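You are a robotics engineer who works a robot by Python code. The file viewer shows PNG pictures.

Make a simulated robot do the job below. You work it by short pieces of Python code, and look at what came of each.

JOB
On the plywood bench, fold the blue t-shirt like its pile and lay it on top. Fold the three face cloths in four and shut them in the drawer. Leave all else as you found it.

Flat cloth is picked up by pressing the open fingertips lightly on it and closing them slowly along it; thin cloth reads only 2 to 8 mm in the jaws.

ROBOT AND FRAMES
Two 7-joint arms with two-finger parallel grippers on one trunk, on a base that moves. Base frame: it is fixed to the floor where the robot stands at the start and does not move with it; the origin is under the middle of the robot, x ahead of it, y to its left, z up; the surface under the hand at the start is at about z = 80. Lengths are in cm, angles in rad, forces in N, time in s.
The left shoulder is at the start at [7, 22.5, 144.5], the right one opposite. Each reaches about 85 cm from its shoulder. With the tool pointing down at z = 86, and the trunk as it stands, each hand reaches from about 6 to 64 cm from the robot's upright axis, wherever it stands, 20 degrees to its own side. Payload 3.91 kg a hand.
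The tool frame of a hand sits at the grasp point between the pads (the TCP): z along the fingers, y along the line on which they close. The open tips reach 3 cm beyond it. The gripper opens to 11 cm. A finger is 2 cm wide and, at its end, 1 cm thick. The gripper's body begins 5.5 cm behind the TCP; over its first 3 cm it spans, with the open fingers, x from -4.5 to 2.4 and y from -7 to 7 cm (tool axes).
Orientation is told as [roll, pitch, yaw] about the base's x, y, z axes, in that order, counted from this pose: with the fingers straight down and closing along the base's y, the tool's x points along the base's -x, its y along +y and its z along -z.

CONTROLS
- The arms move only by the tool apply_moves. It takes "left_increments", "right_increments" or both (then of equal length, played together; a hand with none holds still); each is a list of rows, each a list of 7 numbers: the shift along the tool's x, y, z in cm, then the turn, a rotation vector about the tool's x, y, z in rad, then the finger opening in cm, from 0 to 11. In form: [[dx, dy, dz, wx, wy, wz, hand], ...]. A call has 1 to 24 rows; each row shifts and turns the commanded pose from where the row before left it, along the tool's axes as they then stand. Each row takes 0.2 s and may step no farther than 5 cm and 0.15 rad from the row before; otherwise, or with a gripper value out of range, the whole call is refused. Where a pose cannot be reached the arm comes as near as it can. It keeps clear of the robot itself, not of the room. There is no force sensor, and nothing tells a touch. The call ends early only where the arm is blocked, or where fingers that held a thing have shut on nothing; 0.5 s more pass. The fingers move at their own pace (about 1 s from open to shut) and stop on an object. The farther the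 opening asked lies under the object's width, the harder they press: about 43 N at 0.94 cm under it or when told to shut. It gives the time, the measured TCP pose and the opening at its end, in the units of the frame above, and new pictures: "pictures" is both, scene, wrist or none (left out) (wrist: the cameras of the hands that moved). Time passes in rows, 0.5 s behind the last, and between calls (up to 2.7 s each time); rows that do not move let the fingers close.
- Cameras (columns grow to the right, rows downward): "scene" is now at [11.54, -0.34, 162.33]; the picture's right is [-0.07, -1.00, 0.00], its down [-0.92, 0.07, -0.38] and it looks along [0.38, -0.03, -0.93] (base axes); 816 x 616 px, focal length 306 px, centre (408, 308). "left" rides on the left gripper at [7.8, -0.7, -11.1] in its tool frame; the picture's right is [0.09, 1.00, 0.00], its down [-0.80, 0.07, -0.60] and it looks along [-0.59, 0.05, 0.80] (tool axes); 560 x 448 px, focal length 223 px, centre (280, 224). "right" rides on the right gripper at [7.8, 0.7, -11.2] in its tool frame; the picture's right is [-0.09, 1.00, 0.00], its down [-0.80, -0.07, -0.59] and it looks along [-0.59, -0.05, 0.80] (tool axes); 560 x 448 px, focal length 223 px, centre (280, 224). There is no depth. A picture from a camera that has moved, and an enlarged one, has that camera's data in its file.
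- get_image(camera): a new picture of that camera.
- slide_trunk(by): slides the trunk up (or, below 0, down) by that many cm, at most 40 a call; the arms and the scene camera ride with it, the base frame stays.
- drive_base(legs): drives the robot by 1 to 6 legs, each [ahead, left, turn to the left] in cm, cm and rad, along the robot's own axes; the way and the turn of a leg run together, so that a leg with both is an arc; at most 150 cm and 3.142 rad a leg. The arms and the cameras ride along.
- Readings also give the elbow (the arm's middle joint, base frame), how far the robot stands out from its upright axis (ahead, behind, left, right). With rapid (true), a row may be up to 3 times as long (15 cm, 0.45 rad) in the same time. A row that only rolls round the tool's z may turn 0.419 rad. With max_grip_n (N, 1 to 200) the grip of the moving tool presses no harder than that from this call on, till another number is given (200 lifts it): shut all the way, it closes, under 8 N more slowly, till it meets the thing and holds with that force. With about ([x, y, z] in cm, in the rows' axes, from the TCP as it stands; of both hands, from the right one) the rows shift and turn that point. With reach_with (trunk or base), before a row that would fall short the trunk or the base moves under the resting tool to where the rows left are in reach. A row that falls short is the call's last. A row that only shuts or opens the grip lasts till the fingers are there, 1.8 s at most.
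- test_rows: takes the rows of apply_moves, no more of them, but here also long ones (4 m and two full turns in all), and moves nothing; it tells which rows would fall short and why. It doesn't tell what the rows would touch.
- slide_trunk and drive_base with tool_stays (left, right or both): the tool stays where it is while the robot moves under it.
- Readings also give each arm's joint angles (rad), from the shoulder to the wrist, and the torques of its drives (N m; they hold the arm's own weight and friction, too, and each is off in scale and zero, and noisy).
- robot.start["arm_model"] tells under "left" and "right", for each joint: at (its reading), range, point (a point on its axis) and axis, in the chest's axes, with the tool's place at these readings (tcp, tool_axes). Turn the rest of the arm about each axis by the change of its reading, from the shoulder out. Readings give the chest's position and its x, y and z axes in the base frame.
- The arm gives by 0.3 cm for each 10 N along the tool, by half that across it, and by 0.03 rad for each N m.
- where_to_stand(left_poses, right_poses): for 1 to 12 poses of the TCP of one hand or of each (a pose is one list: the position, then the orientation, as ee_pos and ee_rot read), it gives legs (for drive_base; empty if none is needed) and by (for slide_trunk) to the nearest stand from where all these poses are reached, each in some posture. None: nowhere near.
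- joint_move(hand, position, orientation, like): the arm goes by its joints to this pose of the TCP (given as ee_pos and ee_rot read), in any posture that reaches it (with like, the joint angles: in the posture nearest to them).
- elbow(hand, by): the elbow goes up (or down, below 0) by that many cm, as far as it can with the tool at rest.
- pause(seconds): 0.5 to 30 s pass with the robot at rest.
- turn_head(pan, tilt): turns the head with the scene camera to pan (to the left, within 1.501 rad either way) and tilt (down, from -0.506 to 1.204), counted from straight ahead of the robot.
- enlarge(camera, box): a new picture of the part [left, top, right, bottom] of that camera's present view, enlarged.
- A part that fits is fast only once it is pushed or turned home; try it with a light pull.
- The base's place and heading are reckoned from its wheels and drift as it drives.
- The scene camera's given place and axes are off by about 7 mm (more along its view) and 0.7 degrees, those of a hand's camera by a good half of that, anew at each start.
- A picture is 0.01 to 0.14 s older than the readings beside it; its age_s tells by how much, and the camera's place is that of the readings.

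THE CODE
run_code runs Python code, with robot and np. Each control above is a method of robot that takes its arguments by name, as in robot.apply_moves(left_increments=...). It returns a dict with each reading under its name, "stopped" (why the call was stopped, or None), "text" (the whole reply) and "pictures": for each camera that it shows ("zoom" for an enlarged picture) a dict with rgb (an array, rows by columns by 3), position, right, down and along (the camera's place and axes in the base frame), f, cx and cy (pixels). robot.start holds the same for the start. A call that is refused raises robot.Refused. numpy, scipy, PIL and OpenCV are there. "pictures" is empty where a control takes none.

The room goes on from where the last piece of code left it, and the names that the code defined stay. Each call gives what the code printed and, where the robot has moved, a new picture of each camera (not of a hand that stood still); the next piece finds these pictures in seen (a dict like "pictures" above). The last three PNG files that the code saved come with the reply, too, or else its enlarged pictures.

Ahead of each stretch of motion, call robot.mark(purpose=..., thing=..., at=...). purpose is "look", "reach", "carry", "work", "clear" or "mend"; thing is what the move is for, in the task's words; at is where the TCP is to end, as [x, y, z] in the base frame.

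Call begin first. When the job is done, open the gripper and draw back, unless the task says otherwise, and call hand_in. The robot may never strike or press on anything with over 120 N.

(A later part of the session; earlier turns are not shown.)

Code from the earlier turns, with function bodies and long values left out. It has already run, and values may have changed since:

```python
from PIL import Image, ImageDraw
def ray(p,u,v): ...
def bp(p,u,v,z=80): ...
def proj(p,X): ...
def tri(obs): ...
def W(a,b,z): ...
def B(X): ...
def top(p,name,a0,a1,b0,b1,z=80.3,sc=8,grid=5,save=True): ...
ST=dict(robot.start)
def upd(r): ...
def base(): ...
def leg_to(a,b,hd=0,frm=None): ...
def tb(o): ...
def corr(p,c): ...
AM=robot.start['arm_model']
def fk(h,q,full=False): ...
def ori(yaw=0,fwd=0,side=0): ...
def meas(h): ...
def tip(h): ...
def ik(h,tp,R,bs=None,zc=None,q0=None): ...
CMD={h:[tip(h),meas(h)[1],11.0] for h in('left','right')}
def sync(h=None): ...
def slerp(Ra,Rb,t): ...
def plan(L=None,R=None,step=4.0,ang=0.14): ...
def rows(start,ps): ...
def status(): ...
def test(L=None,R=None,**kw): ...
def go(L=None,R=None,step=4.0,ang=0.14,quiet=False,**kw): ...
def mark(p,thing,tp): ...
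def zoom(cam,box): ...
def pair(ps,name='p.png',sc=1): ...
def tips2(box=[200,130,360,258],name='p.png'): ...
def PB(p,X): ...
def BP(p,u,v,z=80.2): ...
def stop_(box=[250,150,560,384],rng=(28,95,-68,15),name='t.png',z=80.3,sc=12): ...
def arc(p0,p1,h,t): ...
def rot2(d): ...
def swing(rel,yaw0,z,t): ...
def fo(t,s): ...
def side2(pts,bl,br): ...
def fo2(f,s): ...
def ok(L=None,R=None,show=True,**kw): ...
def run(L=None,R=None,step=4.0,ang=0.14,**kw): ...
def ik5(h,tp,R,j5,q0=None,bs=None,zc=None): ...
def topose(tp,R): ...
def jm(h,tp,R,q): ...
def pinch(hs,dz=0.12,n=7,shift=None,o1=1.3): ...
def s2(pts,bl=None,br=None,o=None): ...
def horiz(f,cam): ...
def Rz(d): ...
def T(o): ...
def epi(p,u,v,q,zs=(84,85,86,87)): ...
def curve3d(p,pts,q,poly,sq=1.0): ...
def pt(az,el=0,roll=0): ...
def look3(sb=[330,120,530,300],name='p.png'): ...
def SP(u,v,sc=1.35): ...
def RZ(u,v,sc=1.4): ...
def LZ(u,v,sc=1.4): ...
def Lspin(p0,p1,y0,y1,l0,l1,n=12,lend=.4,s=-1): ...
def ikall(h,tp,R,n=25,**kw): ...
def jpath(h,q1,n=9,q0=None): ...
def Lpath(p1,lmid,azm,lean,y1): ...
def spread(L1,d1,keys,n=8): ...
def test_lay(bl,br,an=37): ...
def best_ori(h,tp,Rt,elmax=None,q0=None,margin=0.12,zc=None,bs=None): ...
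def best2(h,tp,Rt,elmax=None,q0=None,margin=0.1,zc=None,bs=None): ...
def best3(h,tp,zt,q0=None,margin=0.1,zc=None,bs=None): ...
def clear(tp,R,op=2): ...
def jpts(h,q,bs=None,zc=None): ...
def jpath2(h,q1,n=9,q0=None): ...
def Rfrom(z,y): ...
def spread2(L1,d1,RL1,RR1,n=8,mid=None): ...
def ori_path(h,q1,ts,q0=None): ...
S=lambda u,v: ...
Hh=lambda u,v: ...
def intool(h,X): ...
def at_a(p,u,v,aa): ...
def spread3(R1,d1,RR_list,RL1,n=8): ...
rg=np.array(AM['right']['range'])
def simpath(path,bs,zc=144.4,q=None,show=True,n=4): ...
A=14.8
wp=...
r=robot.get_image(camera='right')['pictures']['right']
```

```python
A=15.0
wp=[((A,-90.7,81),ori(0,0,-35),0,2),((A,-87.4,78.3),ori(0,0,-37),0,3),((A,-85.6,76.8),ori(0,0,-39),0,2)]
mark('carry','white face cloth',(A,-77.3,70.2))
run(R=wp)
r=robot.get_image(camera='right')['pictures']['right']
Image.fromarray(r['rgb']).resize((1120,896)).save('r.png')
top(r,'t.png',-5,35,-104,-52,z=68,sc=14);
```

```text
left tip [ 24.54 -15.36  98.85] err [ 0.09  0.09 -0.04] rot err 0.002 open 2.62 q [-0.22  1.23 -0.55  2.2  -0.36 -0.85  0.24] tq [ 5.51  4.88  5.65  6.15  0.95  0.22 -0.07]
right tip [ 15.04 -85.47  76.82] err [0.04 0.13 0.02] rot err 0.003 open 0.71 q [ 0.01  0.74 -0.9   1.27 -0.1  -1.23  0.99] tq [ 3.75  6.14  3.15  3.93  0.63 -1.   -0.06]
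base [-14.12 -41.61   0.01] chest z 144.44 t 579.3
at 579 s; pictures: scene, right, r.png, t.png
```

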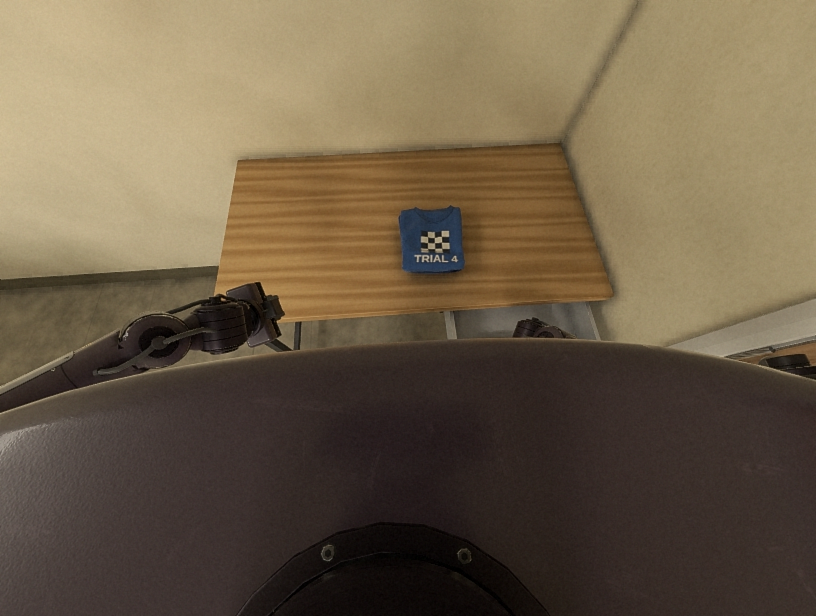

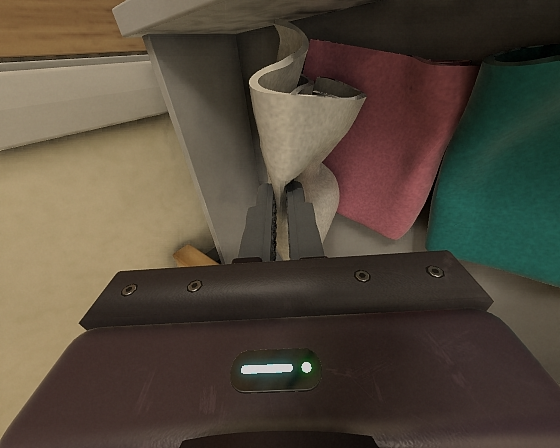

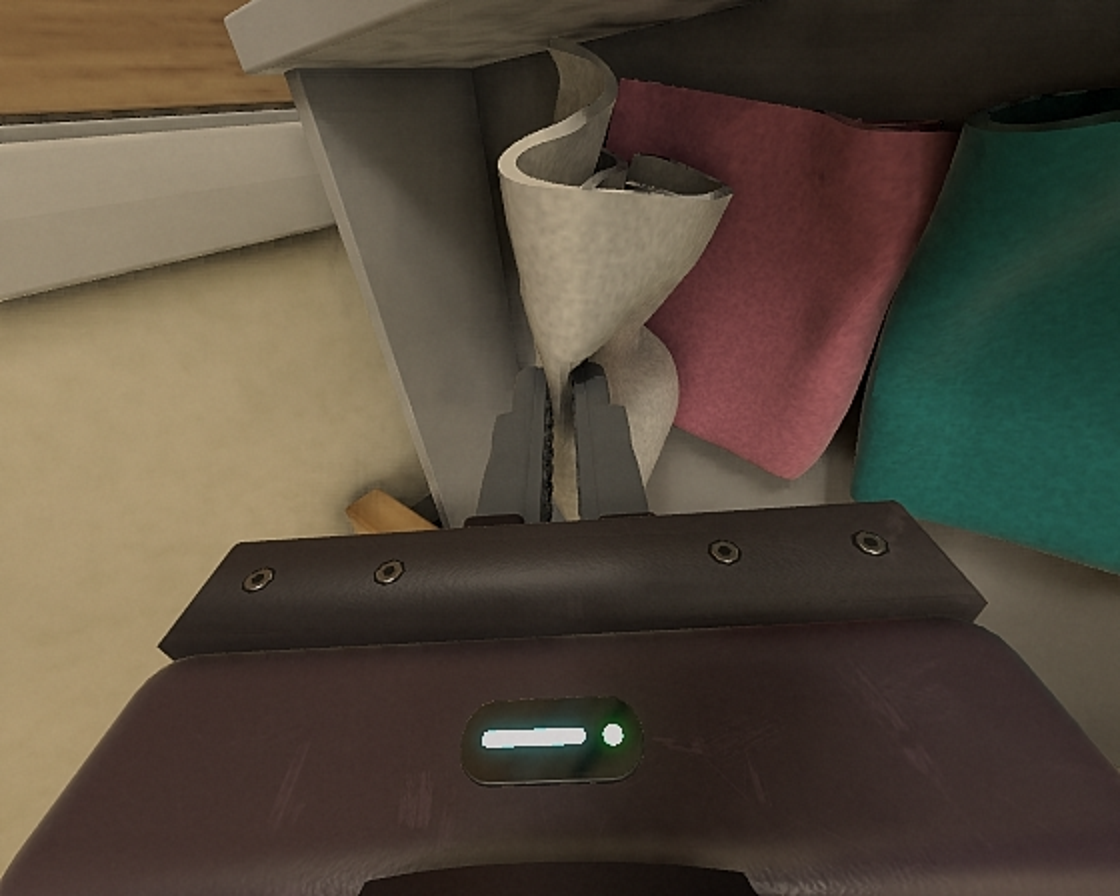

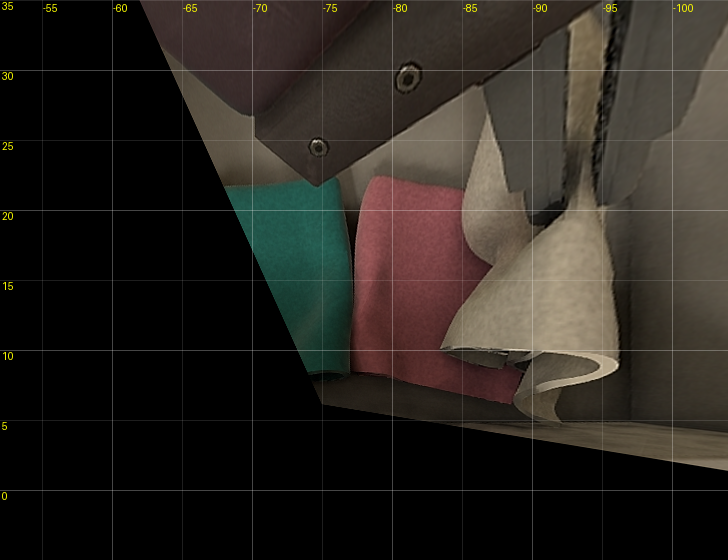

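```python
z=zoom('right',[230,10,390,138]);Image.fromarray(z['rgb']).resize((1120,896),Image.LANCZOS).save('z.png')
print(B(r['position']))
for uv in [(366,96),(315,78),(313,93),(277,21),(250,84),(306,45)]:
    print(uv,[np.round(BP(r,*uv,z=zz),1) if True else 0 for zz in (68,70,72,75)])
```

```text
[  7.19 -75.97  87.28]
(366, 96) [array([ 10.1, -83.4,  68. ]), array([  9.8, -82.7,  70. ]), array([  9.5, -81.9,  72. ]), array([  9. , -80.7,  75. ])]
(315, 78) [array([  8.8, -88. ,  68. ]), array([  8.6, -86.8,  70. ]), array([  8.4, -85.5,  72. ]), array([  8.2, -83.6,  75. ])]
(313, 93) [array([  9.9, -88.2,  68. ]), array([  9.6, -86.9,  70. ]), array([  9.3, -85.7,  72. ]), array([  8.9, -83.8,  75. ])]
(277, 21) [array([  4.7, -91.7,  68. ]), array([  4.9, -90.1,  70. ]), array([  5.2, -88.5,  72. ]), array([  5.6, -86. ,  75. ])]
(250, 84) [array([  9., -96.,  68.]), array([  8.8, -93.9,  70. ]), array([  8.7, -91.8,  72. ]), array([  8.4, -88.7,  75. ])]
(306, 45) [array([  6.5, -88.9,  68. ]), array([  6.6, -87.5,  70. ]), array([  6.6, -86.2,  72. ]), array([  6.7, -84.2,  75. ])]
at 579 s; pictures: z.png
```

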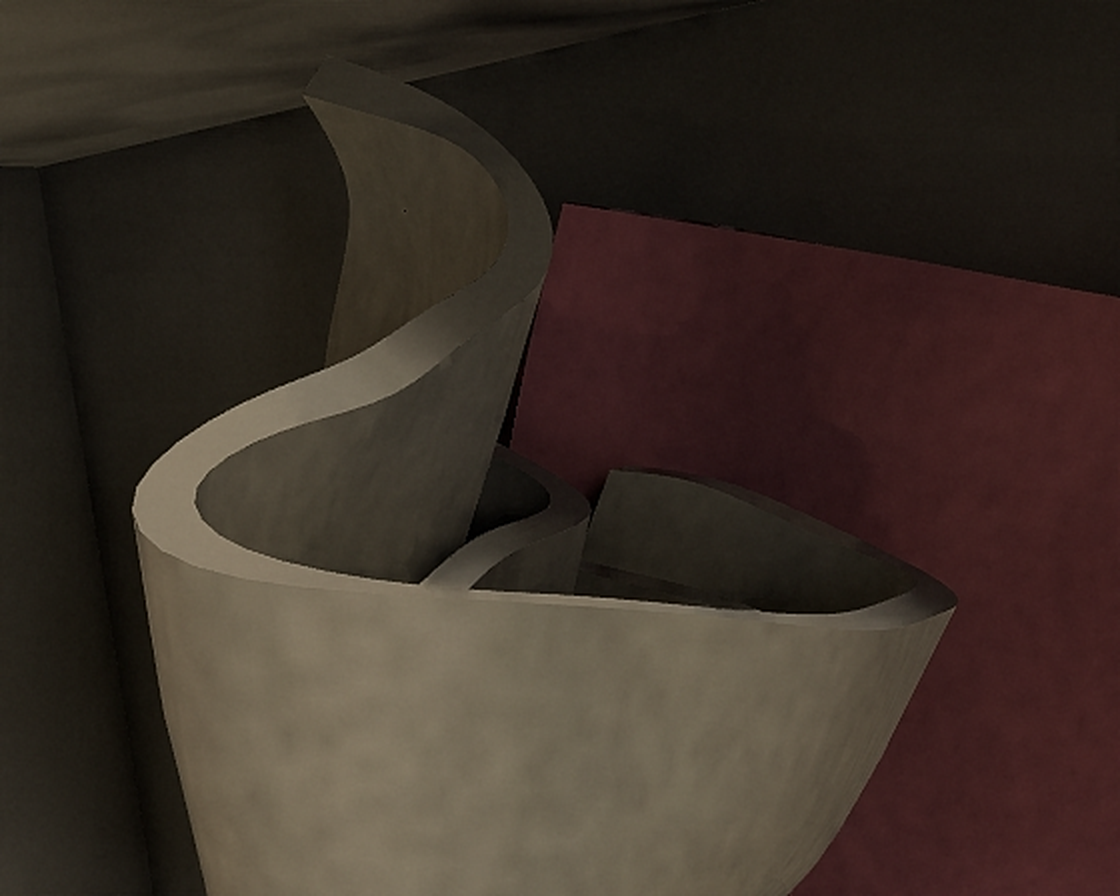

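```python
wp=[((A,-82.3,74.6),ori(0,0,-41),0,2),((A+.1,-79.0,72.3),ori(0,0,-43),0,2),((A+.2,-76.2,70.6),ori(0,0,-44),0,2)]
run(R=wp)
r=robot.get_image(camera='right')['pictures']['right']
Image.fromarray(r['rgb']).resize((1120,896)).save('r.png')
top(r,'t.png',-5,35,-104,-52,z=69,sc=14);
```

```text
left tip [ 24.53 -15.33  98.85] err [ 0.08  0.12 -0.04] rot err 0.002 open 2.62 q [-0.22  1.23 -0.55  2.2  -0.36 -0.85  0.24] tq [ 5.37  5.31  5.53  5.92  0.91  0.22 -0.12]
right tip [ 15.26 -76.    70.73] err [0.06 0.2  0.13] rot err 0.004 open 0.71 q [ 0.19  0.37 -1.18  0.83  0.07 -1.26  1.02] tq [ 4.58  2.08  1.45  3.53  0.54 -0.7  -0.12]
base [-14.12 -41.61   0.01] chest z 144.44 t 581.0
at 581 s; pictures: scene, right, r.png, t.png
```

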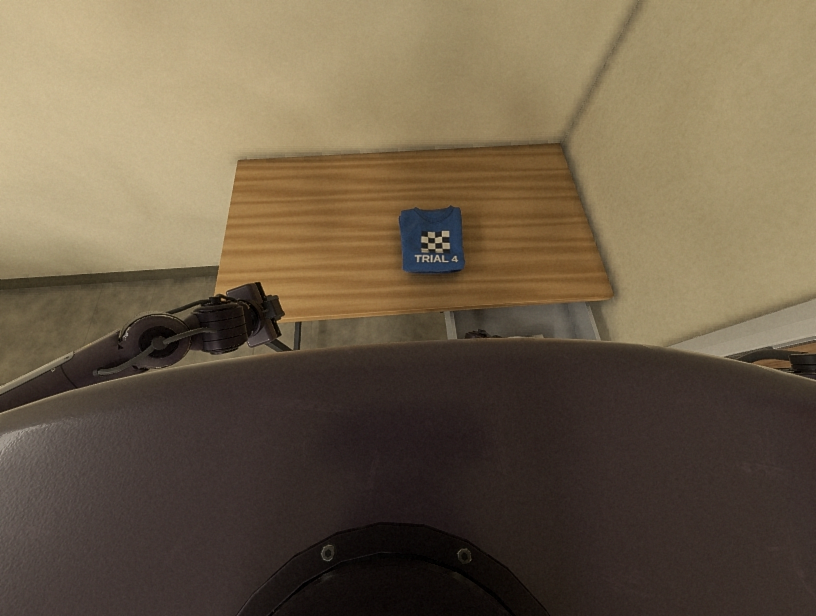

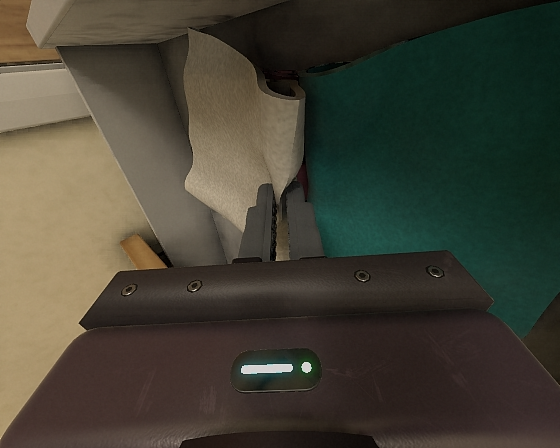

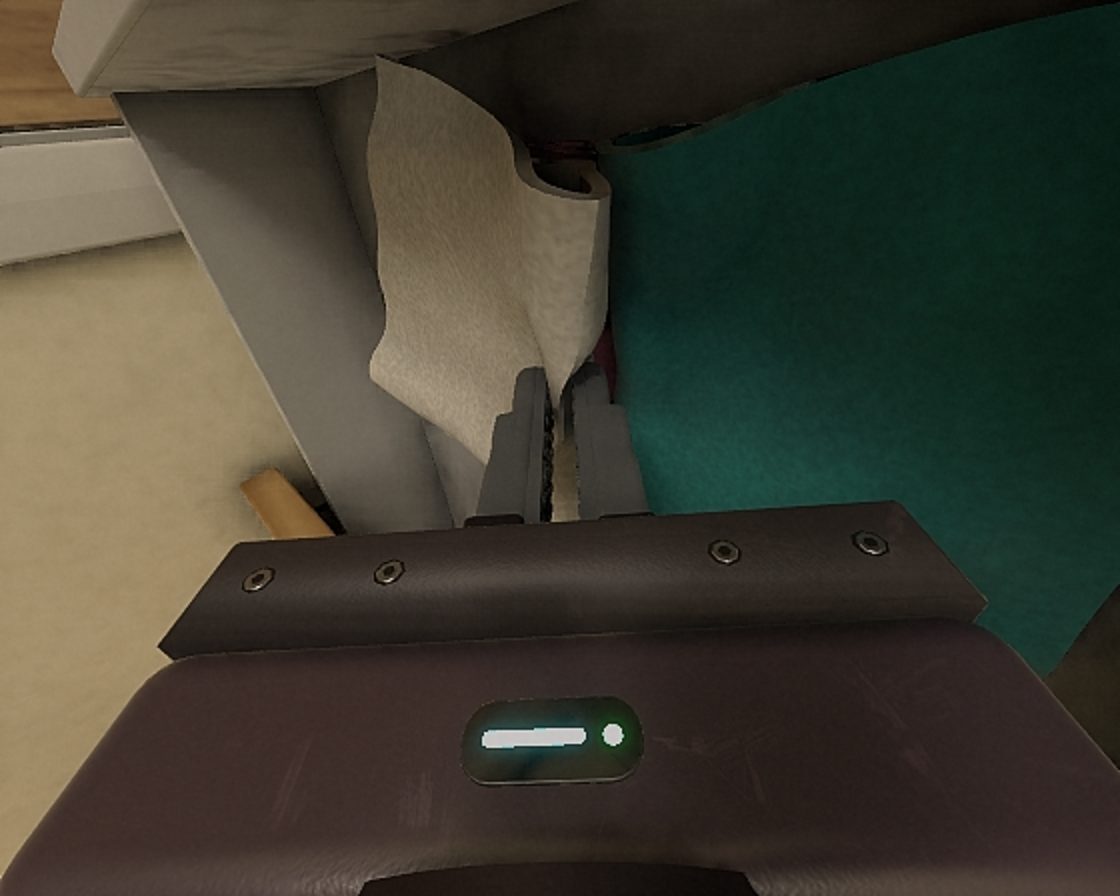

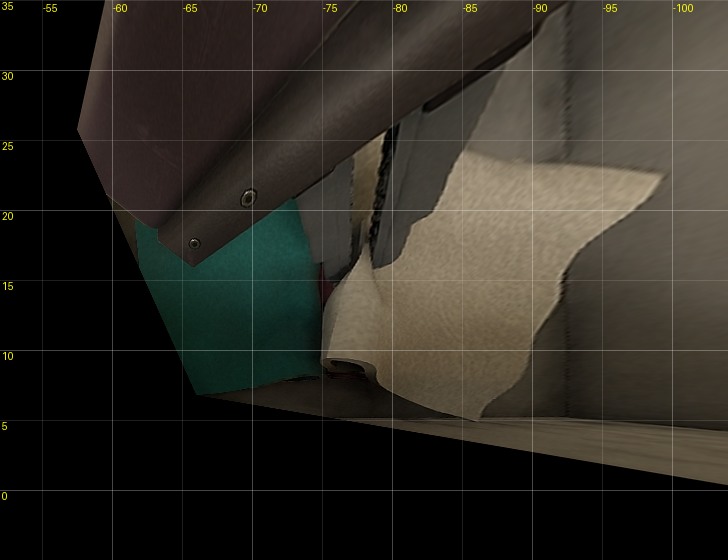

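```python
P=CMD['right'][0].copy()
wp=[(P+[0,0,0.1],None,2.4,3),(P+[0,2.2,1.6],None,2.4,3),(P+[0,5.0,5.5],ori(0,0,-40),2.4,2),((13,-72,84),ori(0,4,-25),2.4),((11,-76,90),ori(0,10,-8),2.0)]
mark('clear','white face cloth',wp[-1][0])
run(R=wp)
r=robot.get_image(camera='right')['pictures']['right']
Image.fromarray(r['rgb']).resize((1120,896)).save('r.png')
top(r,'t.png',-5,35,-104,-52,z=69,sc=14);print(B(r['position']),B(ST['right_elbow']))
```

```text
left tip [ 24.52 -15.36  98.85] err [ 0.07  0.09 -0.04] rot err 0.002 open 2.62 q [-0.22  1.23 -0.55  2.2  -0.36 -0.85  0.24] tq [ 5.71  4.9   5.95  6.11  0.89  0.25 -0.12]
right tip [ 11.06 -75.94  90.05] err [0.06 0.06 0.05] rot err 0.002 open 2.11 q [-0.81  0.62  0.13  2.07 -0.61 -1.    0.96] tq [-0.36  4.04  3.11  6.16  0.48  0.16 -0.06]
base [-14.13 -41.61   0.01] chest z 144.48 t 585.5
[  0.93 -73.33 102.35] [-23.38 -81.63 126.3 ]
at 585 s; pictures: scene, right, r.png, t.png
```

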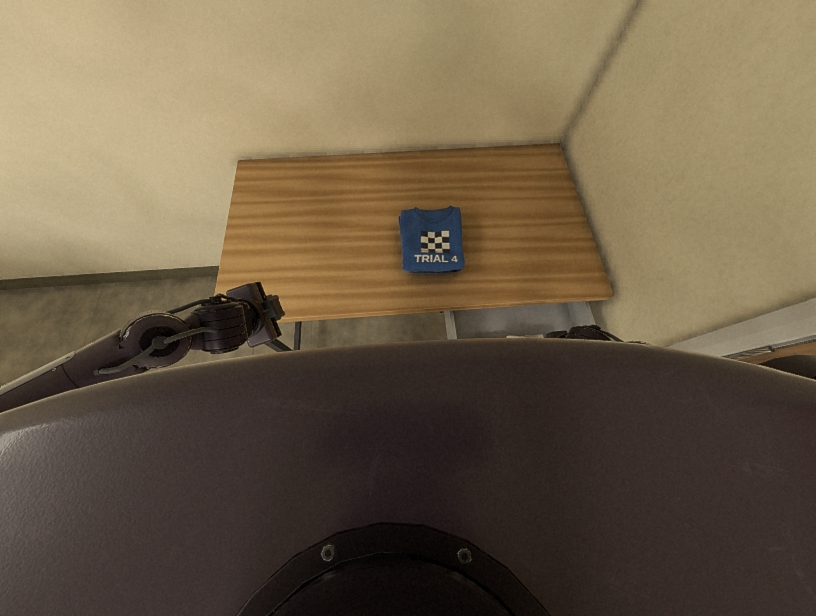

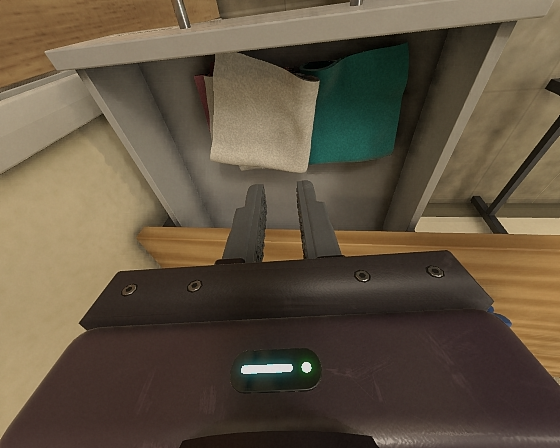

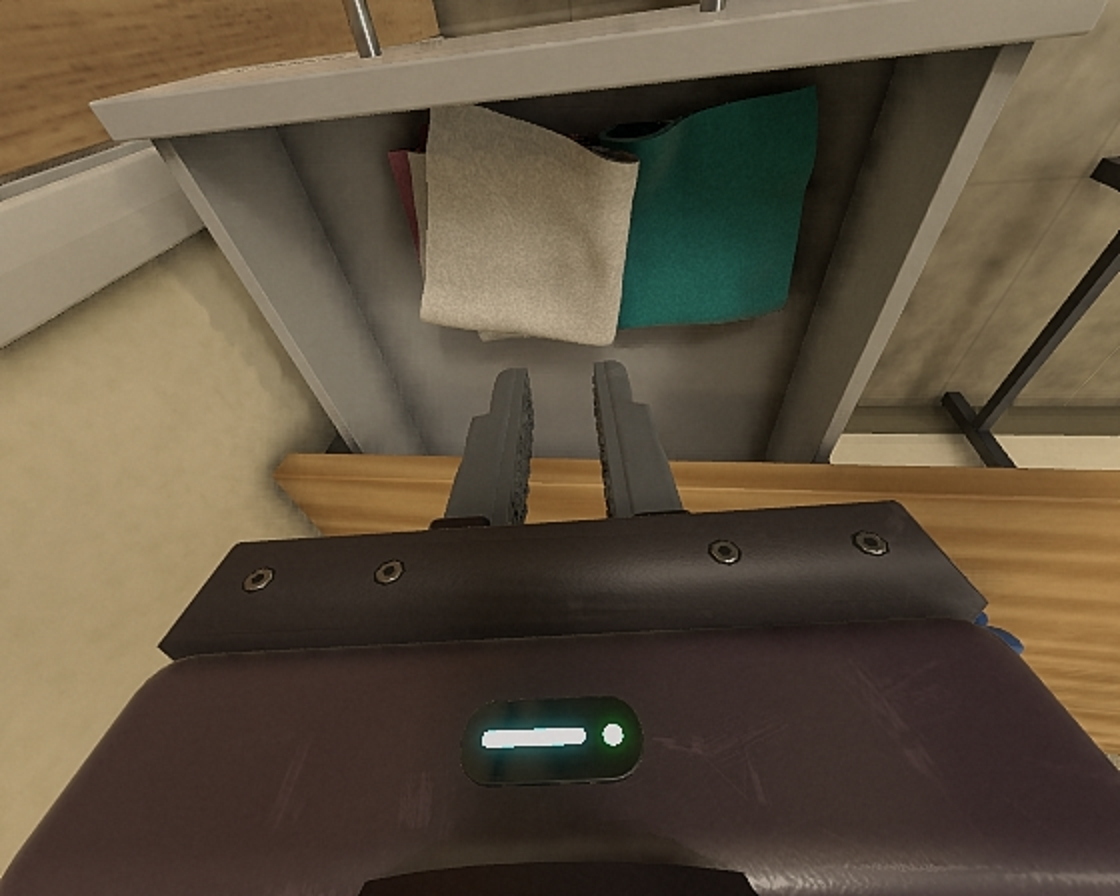

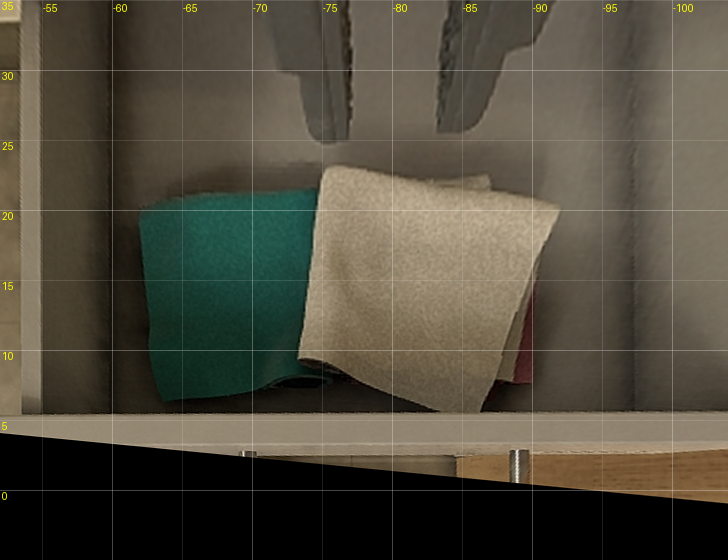

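```python
rD=r
z=zoom('right',[180,35,340,185]);Image.fromarray(z['rgb']).resize((1120,1050),Image.LANCZOS).save('z.png')
top(z,'t.png',2,27,-97,-70,z=69,sc=36,grid=1);
L=robot.get_image(camera='left')['pictures']['left']
print(B(L['position']))
```

```text
[ 15.11  -7.94 109.72]
at 585 s; pictures: z.png, t.png
```

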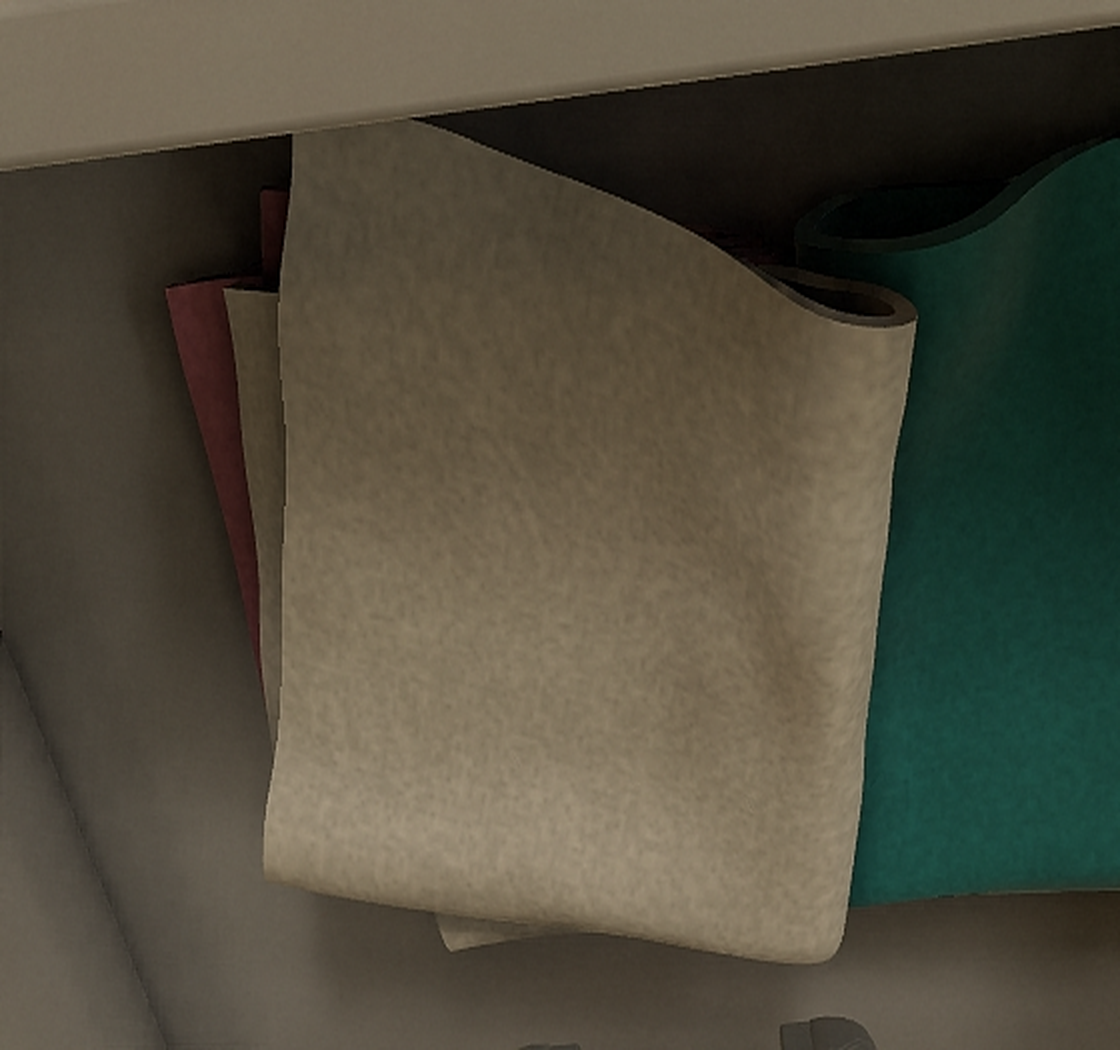

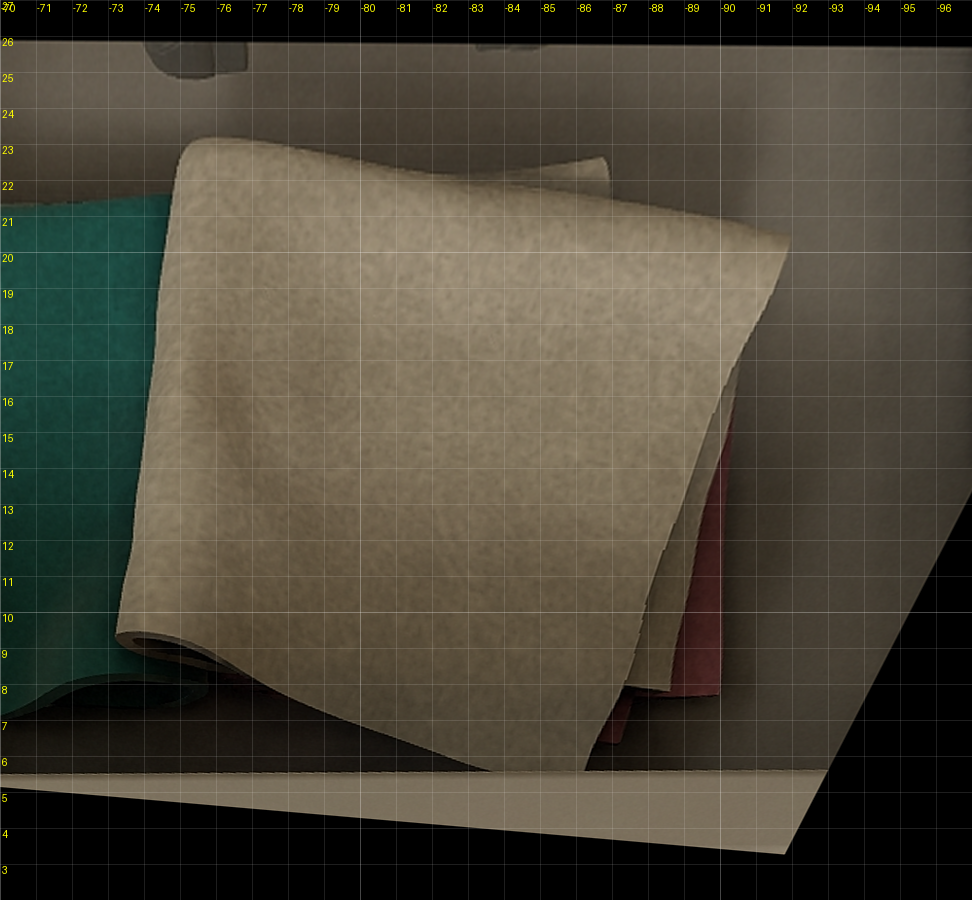

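```python
zD=z
bs=tuple(base())
for yaw in (78,-102):
    path=[(tip('right'),CMD['right'][1]),((16,-84,84),ori(yaw/2,7)),((18,-89,78),ori(yaw,5)),((19.3,-89.3,69.8),ori(yaw,5)),((22.5,-86,71),ori(yaw+15,14)),((16,-84,84),ori(yaw+12,20))]
    simpath(path,bs);print()
```

```text
[ 11.1 -75.9  90.1] e 0.00 q [-0.82  0.62  0.13  2.07 -0.6  -1.    0.96] margin 0.34 j0 elb [-23. -82. 126.] wr [  7. -73. 112.] (np.float64(96.96), np.float64(89.6))
[ 16 -84  84] e 0.00 q [-0.47  0.85 -0.    1.58 -0.84 -0.59  0.45] margin 0.63 j4 elb [-14. -87. 126.] wr [ 13. -84. 106.] (np.float64(91.67), np.float64(83.75))
[ 18 -89  78] e 0.00 q [-0.14  0.88 -0.35  1.16 -0.76 -0.4  -0.32] margin 0.71 j4 elb [ -8. -87. 125.] wr [ 16. -89. 100.] (np.float64(85.83), np.float64(77.81))
[ 19.3 -89.3  69.8] e 0.00 q [ 0.18  0.64 -0.51  0.57 -0.62 -0.26 -0.62] margin 0.54 j3 elb [ -1. -81. 120.] wr [ 17. -89.  92.] (np.float64(77.63), np.float64(69.61))
[ 22.5 -86.   71. ] e 0.00 q [ 0.06  0.69 -0.57  0.83 -0.46 -0.23 -0.74] margin 0.79 j3 elb [ -4. -82. 121.] wr [ 17. -86.  92.] (np.float64(77.5), np.float64(70.5))
[ 16 -84  84] e 0.00 q [-0.62  1.13 -0.29  1.68 -0.28 -0.35 -0.33] margin 0.53 j0 elb [-13. -91. 132.] wr [  8. -84. 105.] (np.float64(89.59), np.float64(83.32))

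[ 11.1 -75.9  90.1] e 0.00 q [-0.82  0.62  0.13  2.07 -0.6  -1.    0.96] margin 0.34 j0 elb [-23. -82. 126.] wr [  7. -73. 112.] (np.float64(96.96), np.float64(89.6))
[ 16 -84  84] e 0.00 q [-0.41  0.31  0.48  1.56 -0.95 -0.97  1.44] margin 0.52 j4 elb [-16. -74. 118.] wr [ 13. -84. 106.] (np.float64(91.59), np.float64(83.73))
[ 18 -89  78] e 0.00 q [-0.16  0.21  0.63  1.19 -0.62 -1.02  1.75] margin 0.61 j1 elb [-10. -72. 115.] wr [ 16. -89. 100.] (np.float64(85.79), np.float64(77.81))
[ 19.3 -89.3  69.8] e 0.00 q [ 0.06  0.31  0.47  0.66 -0.4  -0.74  1.58] margin 0.62 j3 elb [ -3. -74. 116.] wr [ 17. -89.  92.] (np.float64(77.59), np.float64(69.61))
[ 22.5 -86.   71. ] e 0.00 q [-0.04  0.28  0.38  0.83 -0.44 -0.61  1.48] margin 0.68 j1 elb [ -6. -73. 116.] wr [ 17. -86.  92.] (np.float64(77.53), np.float64(70.5))
[ 16 -84  84] e 0.00 q [-0.48  0.08  0.65  1.63 -0.76 -0.79  1.75] margin 0.48 j1 elb [-19. -68. 117.] wr [  8. -84. 105.] (np.float64(89.59), np.float64(83.32))
at 585 s; pictures: none, as the robot has not moved
```

```python
wp=[((16,-84,85),ori(39,7),3.2),((18.5,-88.5,78.5),ori(78,5),4.0)]
mark('reach','white face cloth',(19.3,-89.3,69.8))
run(R=wp)
r2=robot.get_image(camera='right')['pictures']['right']
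Image.fromarray(r2['rgb']).resize((1120,896)).save('r.png')
top(r2,'t.png',2,27,-97,-70,z=69,sc=36,grid=1);print(B(r2['position']),B(ST['right_elbow']))
```

```text
left tip [ 24.54 -15.42  98.87] err [ 0.09  0.03 -0.02] rot err 0.002 open 2.62 q [-0.22  1.23 -0.55  2.2  -0.36 -0.85  0.24] tq [ 5.05  5.31  5.48  6.3   0.93  0.24 -0.16]
right tip [ 18.51 -88.31  78.53] err [0.01 0.19 0.03] rot err 0.003 open 4.11 q [-0.12  0.89 -0.36  1.19 -0.77 -0.41 -0.29] tq [ 4.14  8.92  4.31  3.35  0.38  0.1  -0.03]
base [-14.12 -41.61   0.01] chest z 144.48 t 588.8
[ 15.03 -95.79  92.37] [ -7.62 -86.92 125.  ]
at 589 s; pictures: scene, right, r.png, t.png
```

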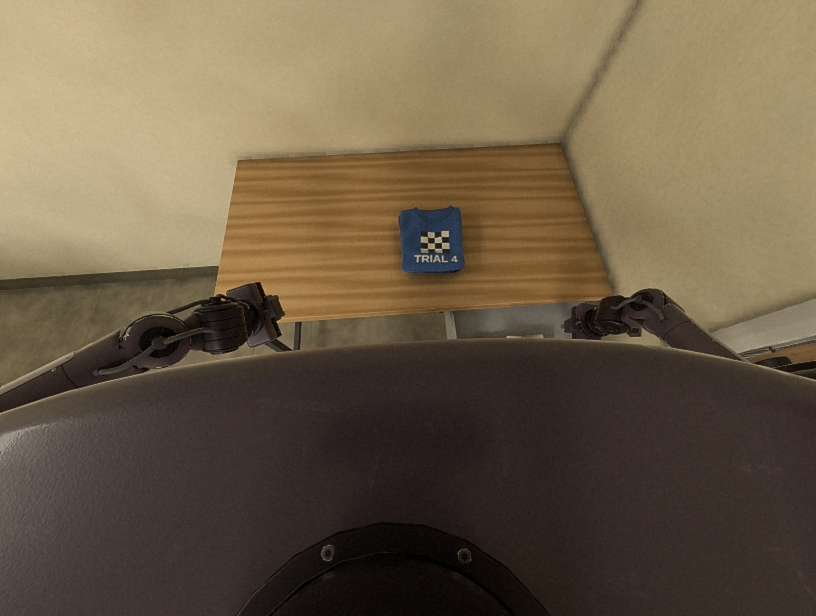

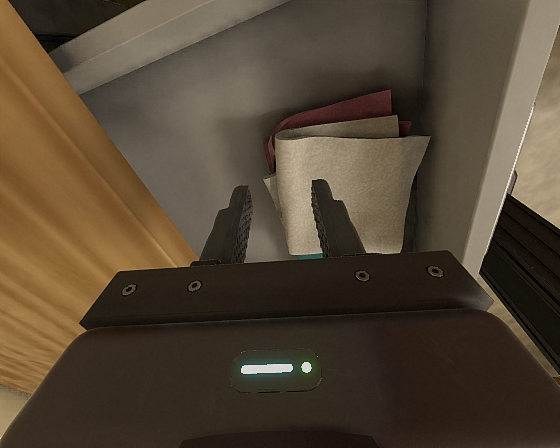

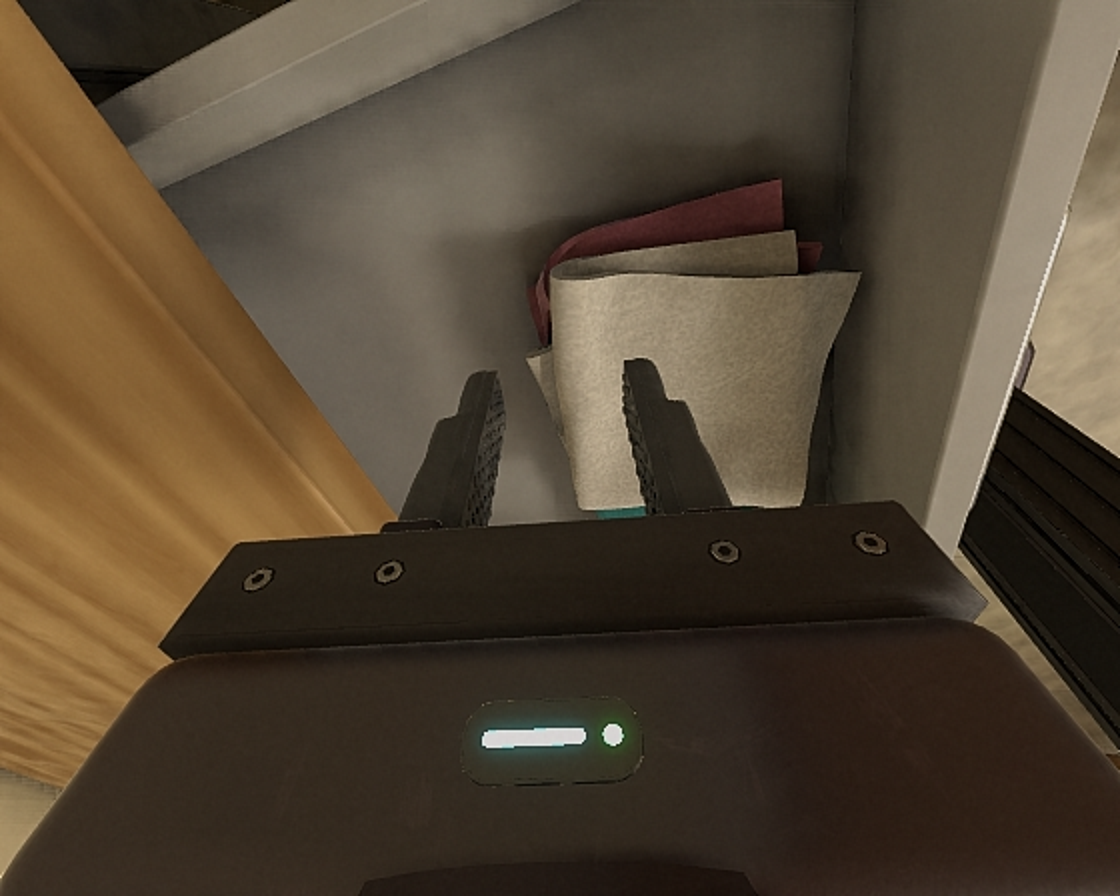

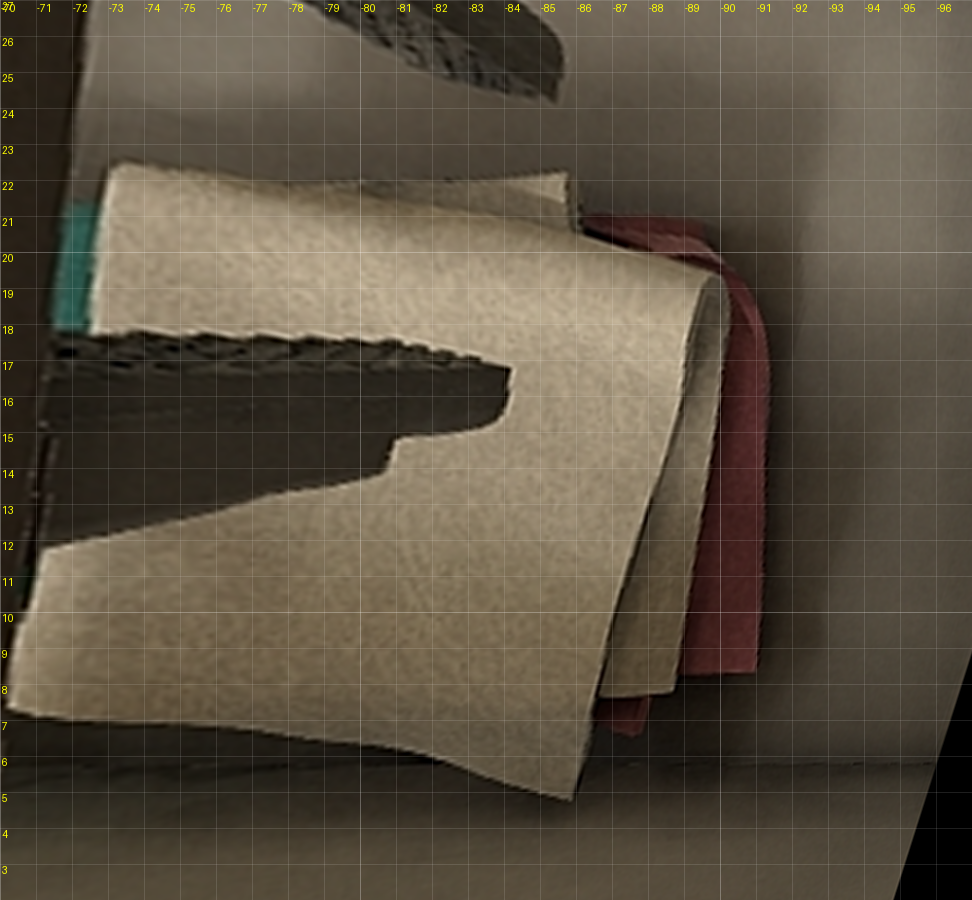

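```python
C1=B(rD['position']);C2=B(r2['position'])
def tri2(p1,p2,z=69):
    d1=np.r_[p1,z]-C1;d2=np.r_[p2,z]-C2
    t=np.linalg.lstsq(np.c_[d1,-d2],C2-C1,rcond=None)[0]
    a=C1+t[0]*d1;b=C2+t[1]*d2;return ((a+b)/2).round(1),round(float(np.linalg.norm(a-b)),2)
for n,p1,p2 in [('top far',(20.4,-91.9),(19.2,-89.6)),('low far',(22.6,-86.8),(22.2,-85.8)),('2nd near',(7.85,-88.6),(7.8,-88.7)),('fold near',(9.3,-73.3),(7.4,-70.3)),('fold far',(23.1,-75.3),(22.4,-73.2)),('pink low',(7.7,-90),(8.4,-91)),('pink top',(6.4,-87.2),(6.6,-87.8))]:
    print(n,tri2(p1,p2))
z2=zoom('right',[240,80,440,260]);Image.fromarray(z2['rgb']).resize((1200,1080),Image.LANCZOS).save('z.png')
z3=zoom('right',[250,105,340,195]);Image.fromarray(np.clip(z3['rgb'].astype(float)*1.5,0,255).astype(np.uint8)).resize((1000,1000),Image.LANCZOS).save('z3.png')
```

```text
top far (array([ 18.7, -90.3,  71.8]), 0.06)
low far (array([ 21.8, -86.3,  70.2]), 0.01)
2nd near (array([  7.8, -88.7,  68.9]), 0.1)
fold near (array([  8.5, -73.4,  71.9]), 0.27)
fold far (array([ 21.8, -75.2,  71. ]), 0.01)
pink low (array([  8. , -90.7,  67.6]), 0.01)
pink top (array([  6.4, -87.5,  68.3]), 0.18)
at 589 s; pictures: z.png, z3.png
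```

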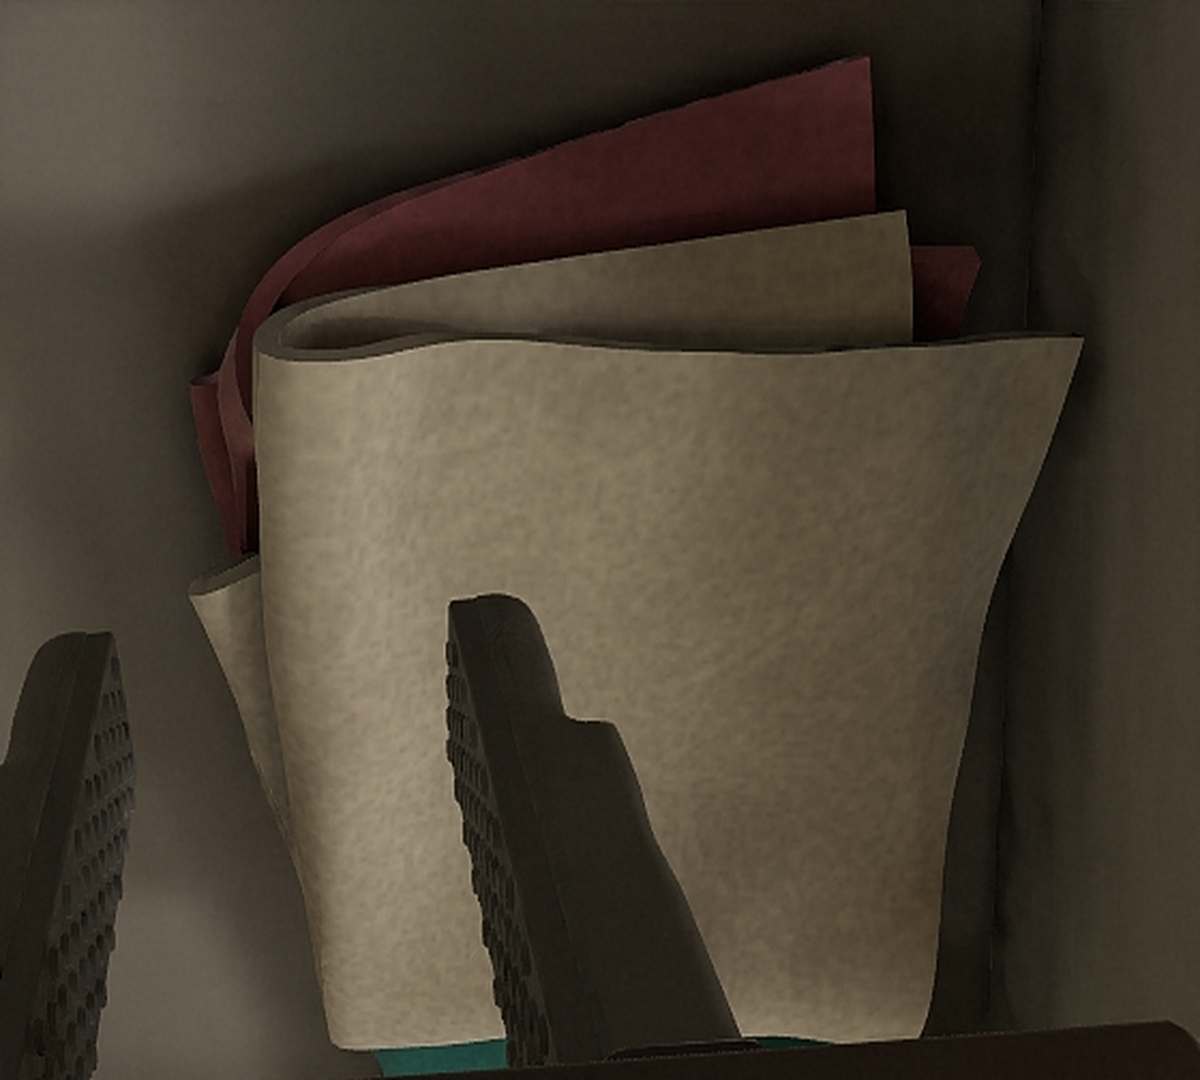

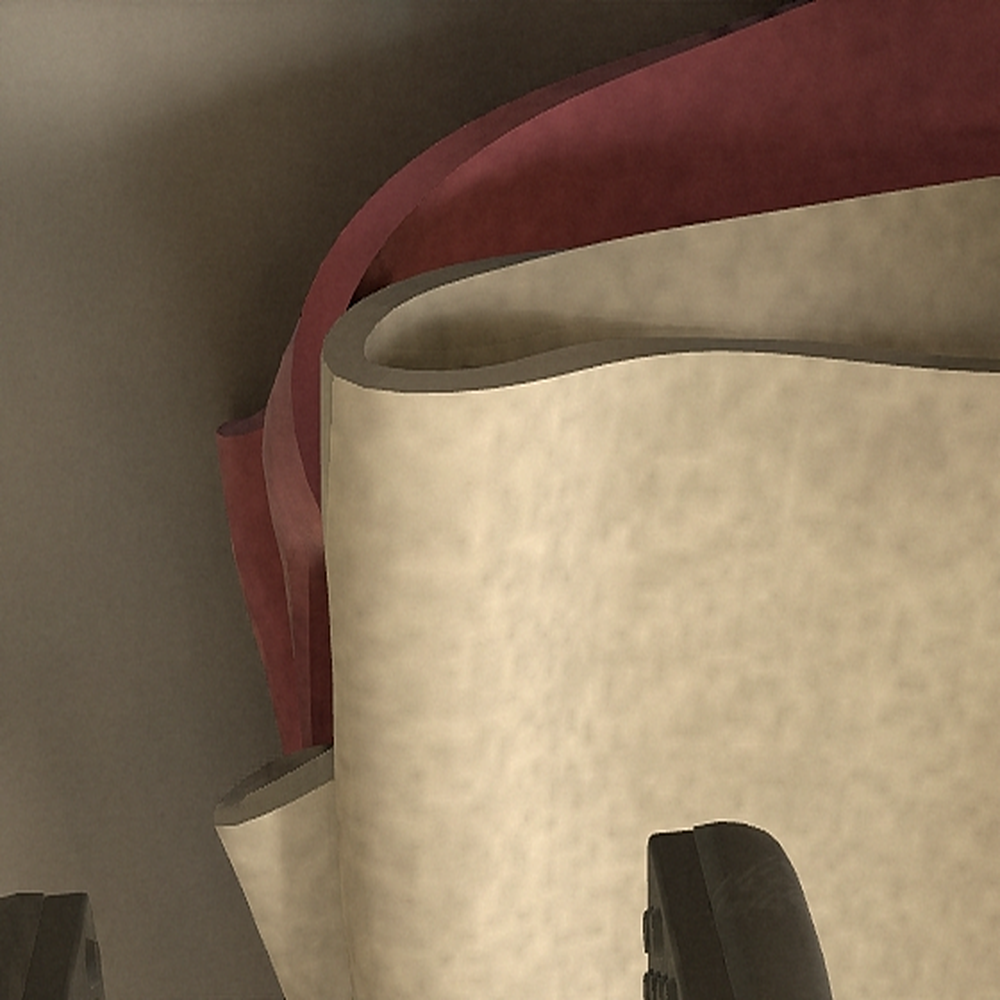

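```python
RG=ori(75,1);G=np.array((17.8,-88.6,70.2))
mark('reach','white face cloth',G)
run(R=[(G+[0.1,0,2.8],RG,4.2),(G,RG,4.2,3)])
r3=robot.get_image(camera='right')['pictures']['right']
z3=zoom('right',[190,110,370,254]);Image.fromarray(np.clip(z3['rgb'].astype(float)*1.4,0,255).astype(np.uint8)).resize((1120,896),Image.LANCZOS).save('z3.png')
```

```text
left tip [ 24.55 -15.4   98.86] err [ 0.1   0.05 -0.03] rot err 0.002 open 2.62 q [-0.22  1.23 -0.55  2.2  -0.36 -0.85  0.24] tq [ 4.99  5.21  5.73  6.43  1.15  0.26 -0.12]
right tip [ 17.93 -88.45  70.21] err [0.13 0.15 0.01] rot err 0.006 open 4.11 q [ 0.16  0.65 -0.5   0.64 -0.68 -0.34 -0.52] tq [ 5.13  8.1   2.38  2.62  0.18  0.11 -0.07]
base [-14.12 -41.61   0.01] chest z 144.48 t 591.0
at 591 s; pictures: scene, right, z3.png
```

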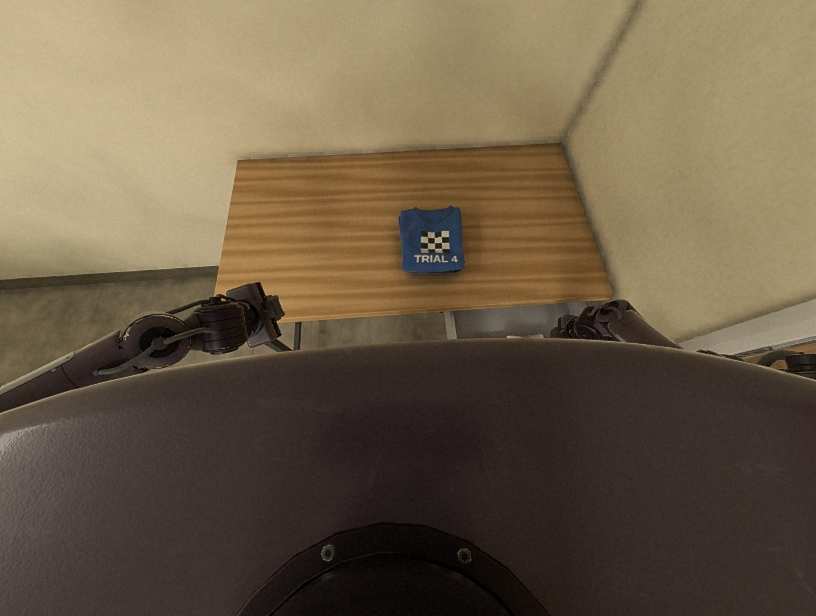

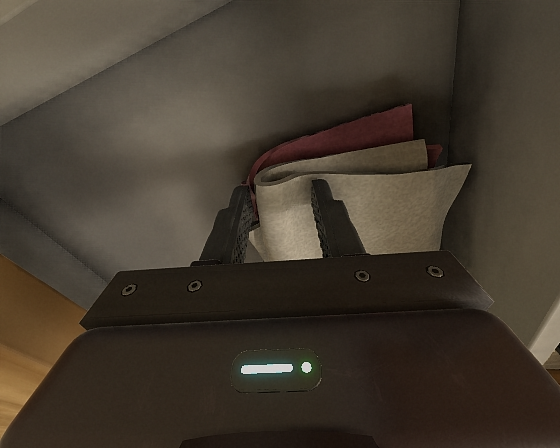

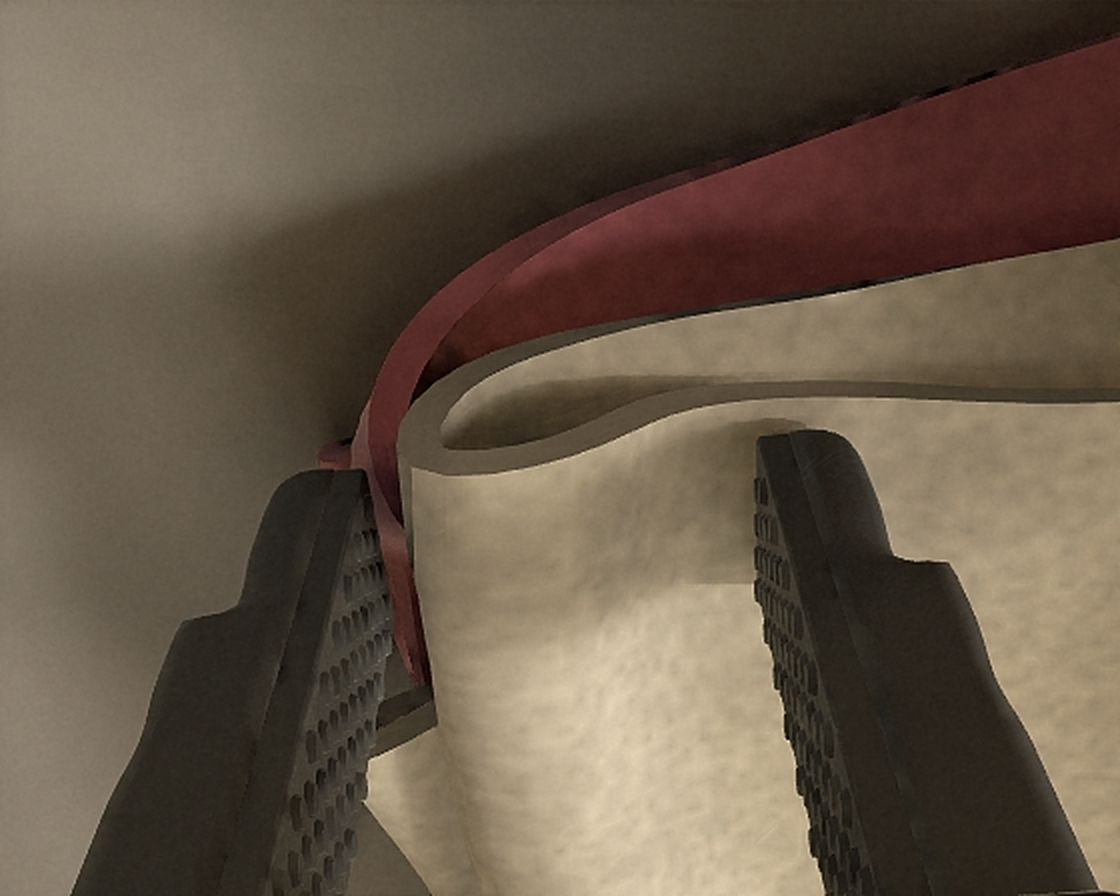

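```python
pinch(['right'],dz=0.0,n=6,o1=1.6)
r3=robot.get_image(camera='right')['pictures']['right']
z3=zoom('right',[190,110,370,254]);Image.fromarray(np.clip(z3['rgb'].astype(float)*1.4,0,255).astype(np.uint8)).resize((1120,896),Image.LANCZOS).save('z3.png')
```

```text
left tip [ 24.54 -15.41  98.87] err [ 0.09  0.04 -0.02] rot err 0.002 open 2.62 q [-0.22  1.23 -0.55  2.2  -0.36 -0.85  0.24] tq [ 5.26  5.14  5.33  6.19  0.97  0.23 -0.05]
right tip [ 17.91 -88.51  70.24] err [0.11 0.09 0.04] rot err 0.006 open 0.85 q [ 0.17  0.65 -0.5   0.62 -0.68 -0.34 -0.53] tq [ 5.01  8.03  2.4   2.68  0.21 -0.02 -0.06]
base [-14.12 -41.61   0.01] chest z 144.48 t 598.7
at 599 s; pictures: scene, right, z3.png
```

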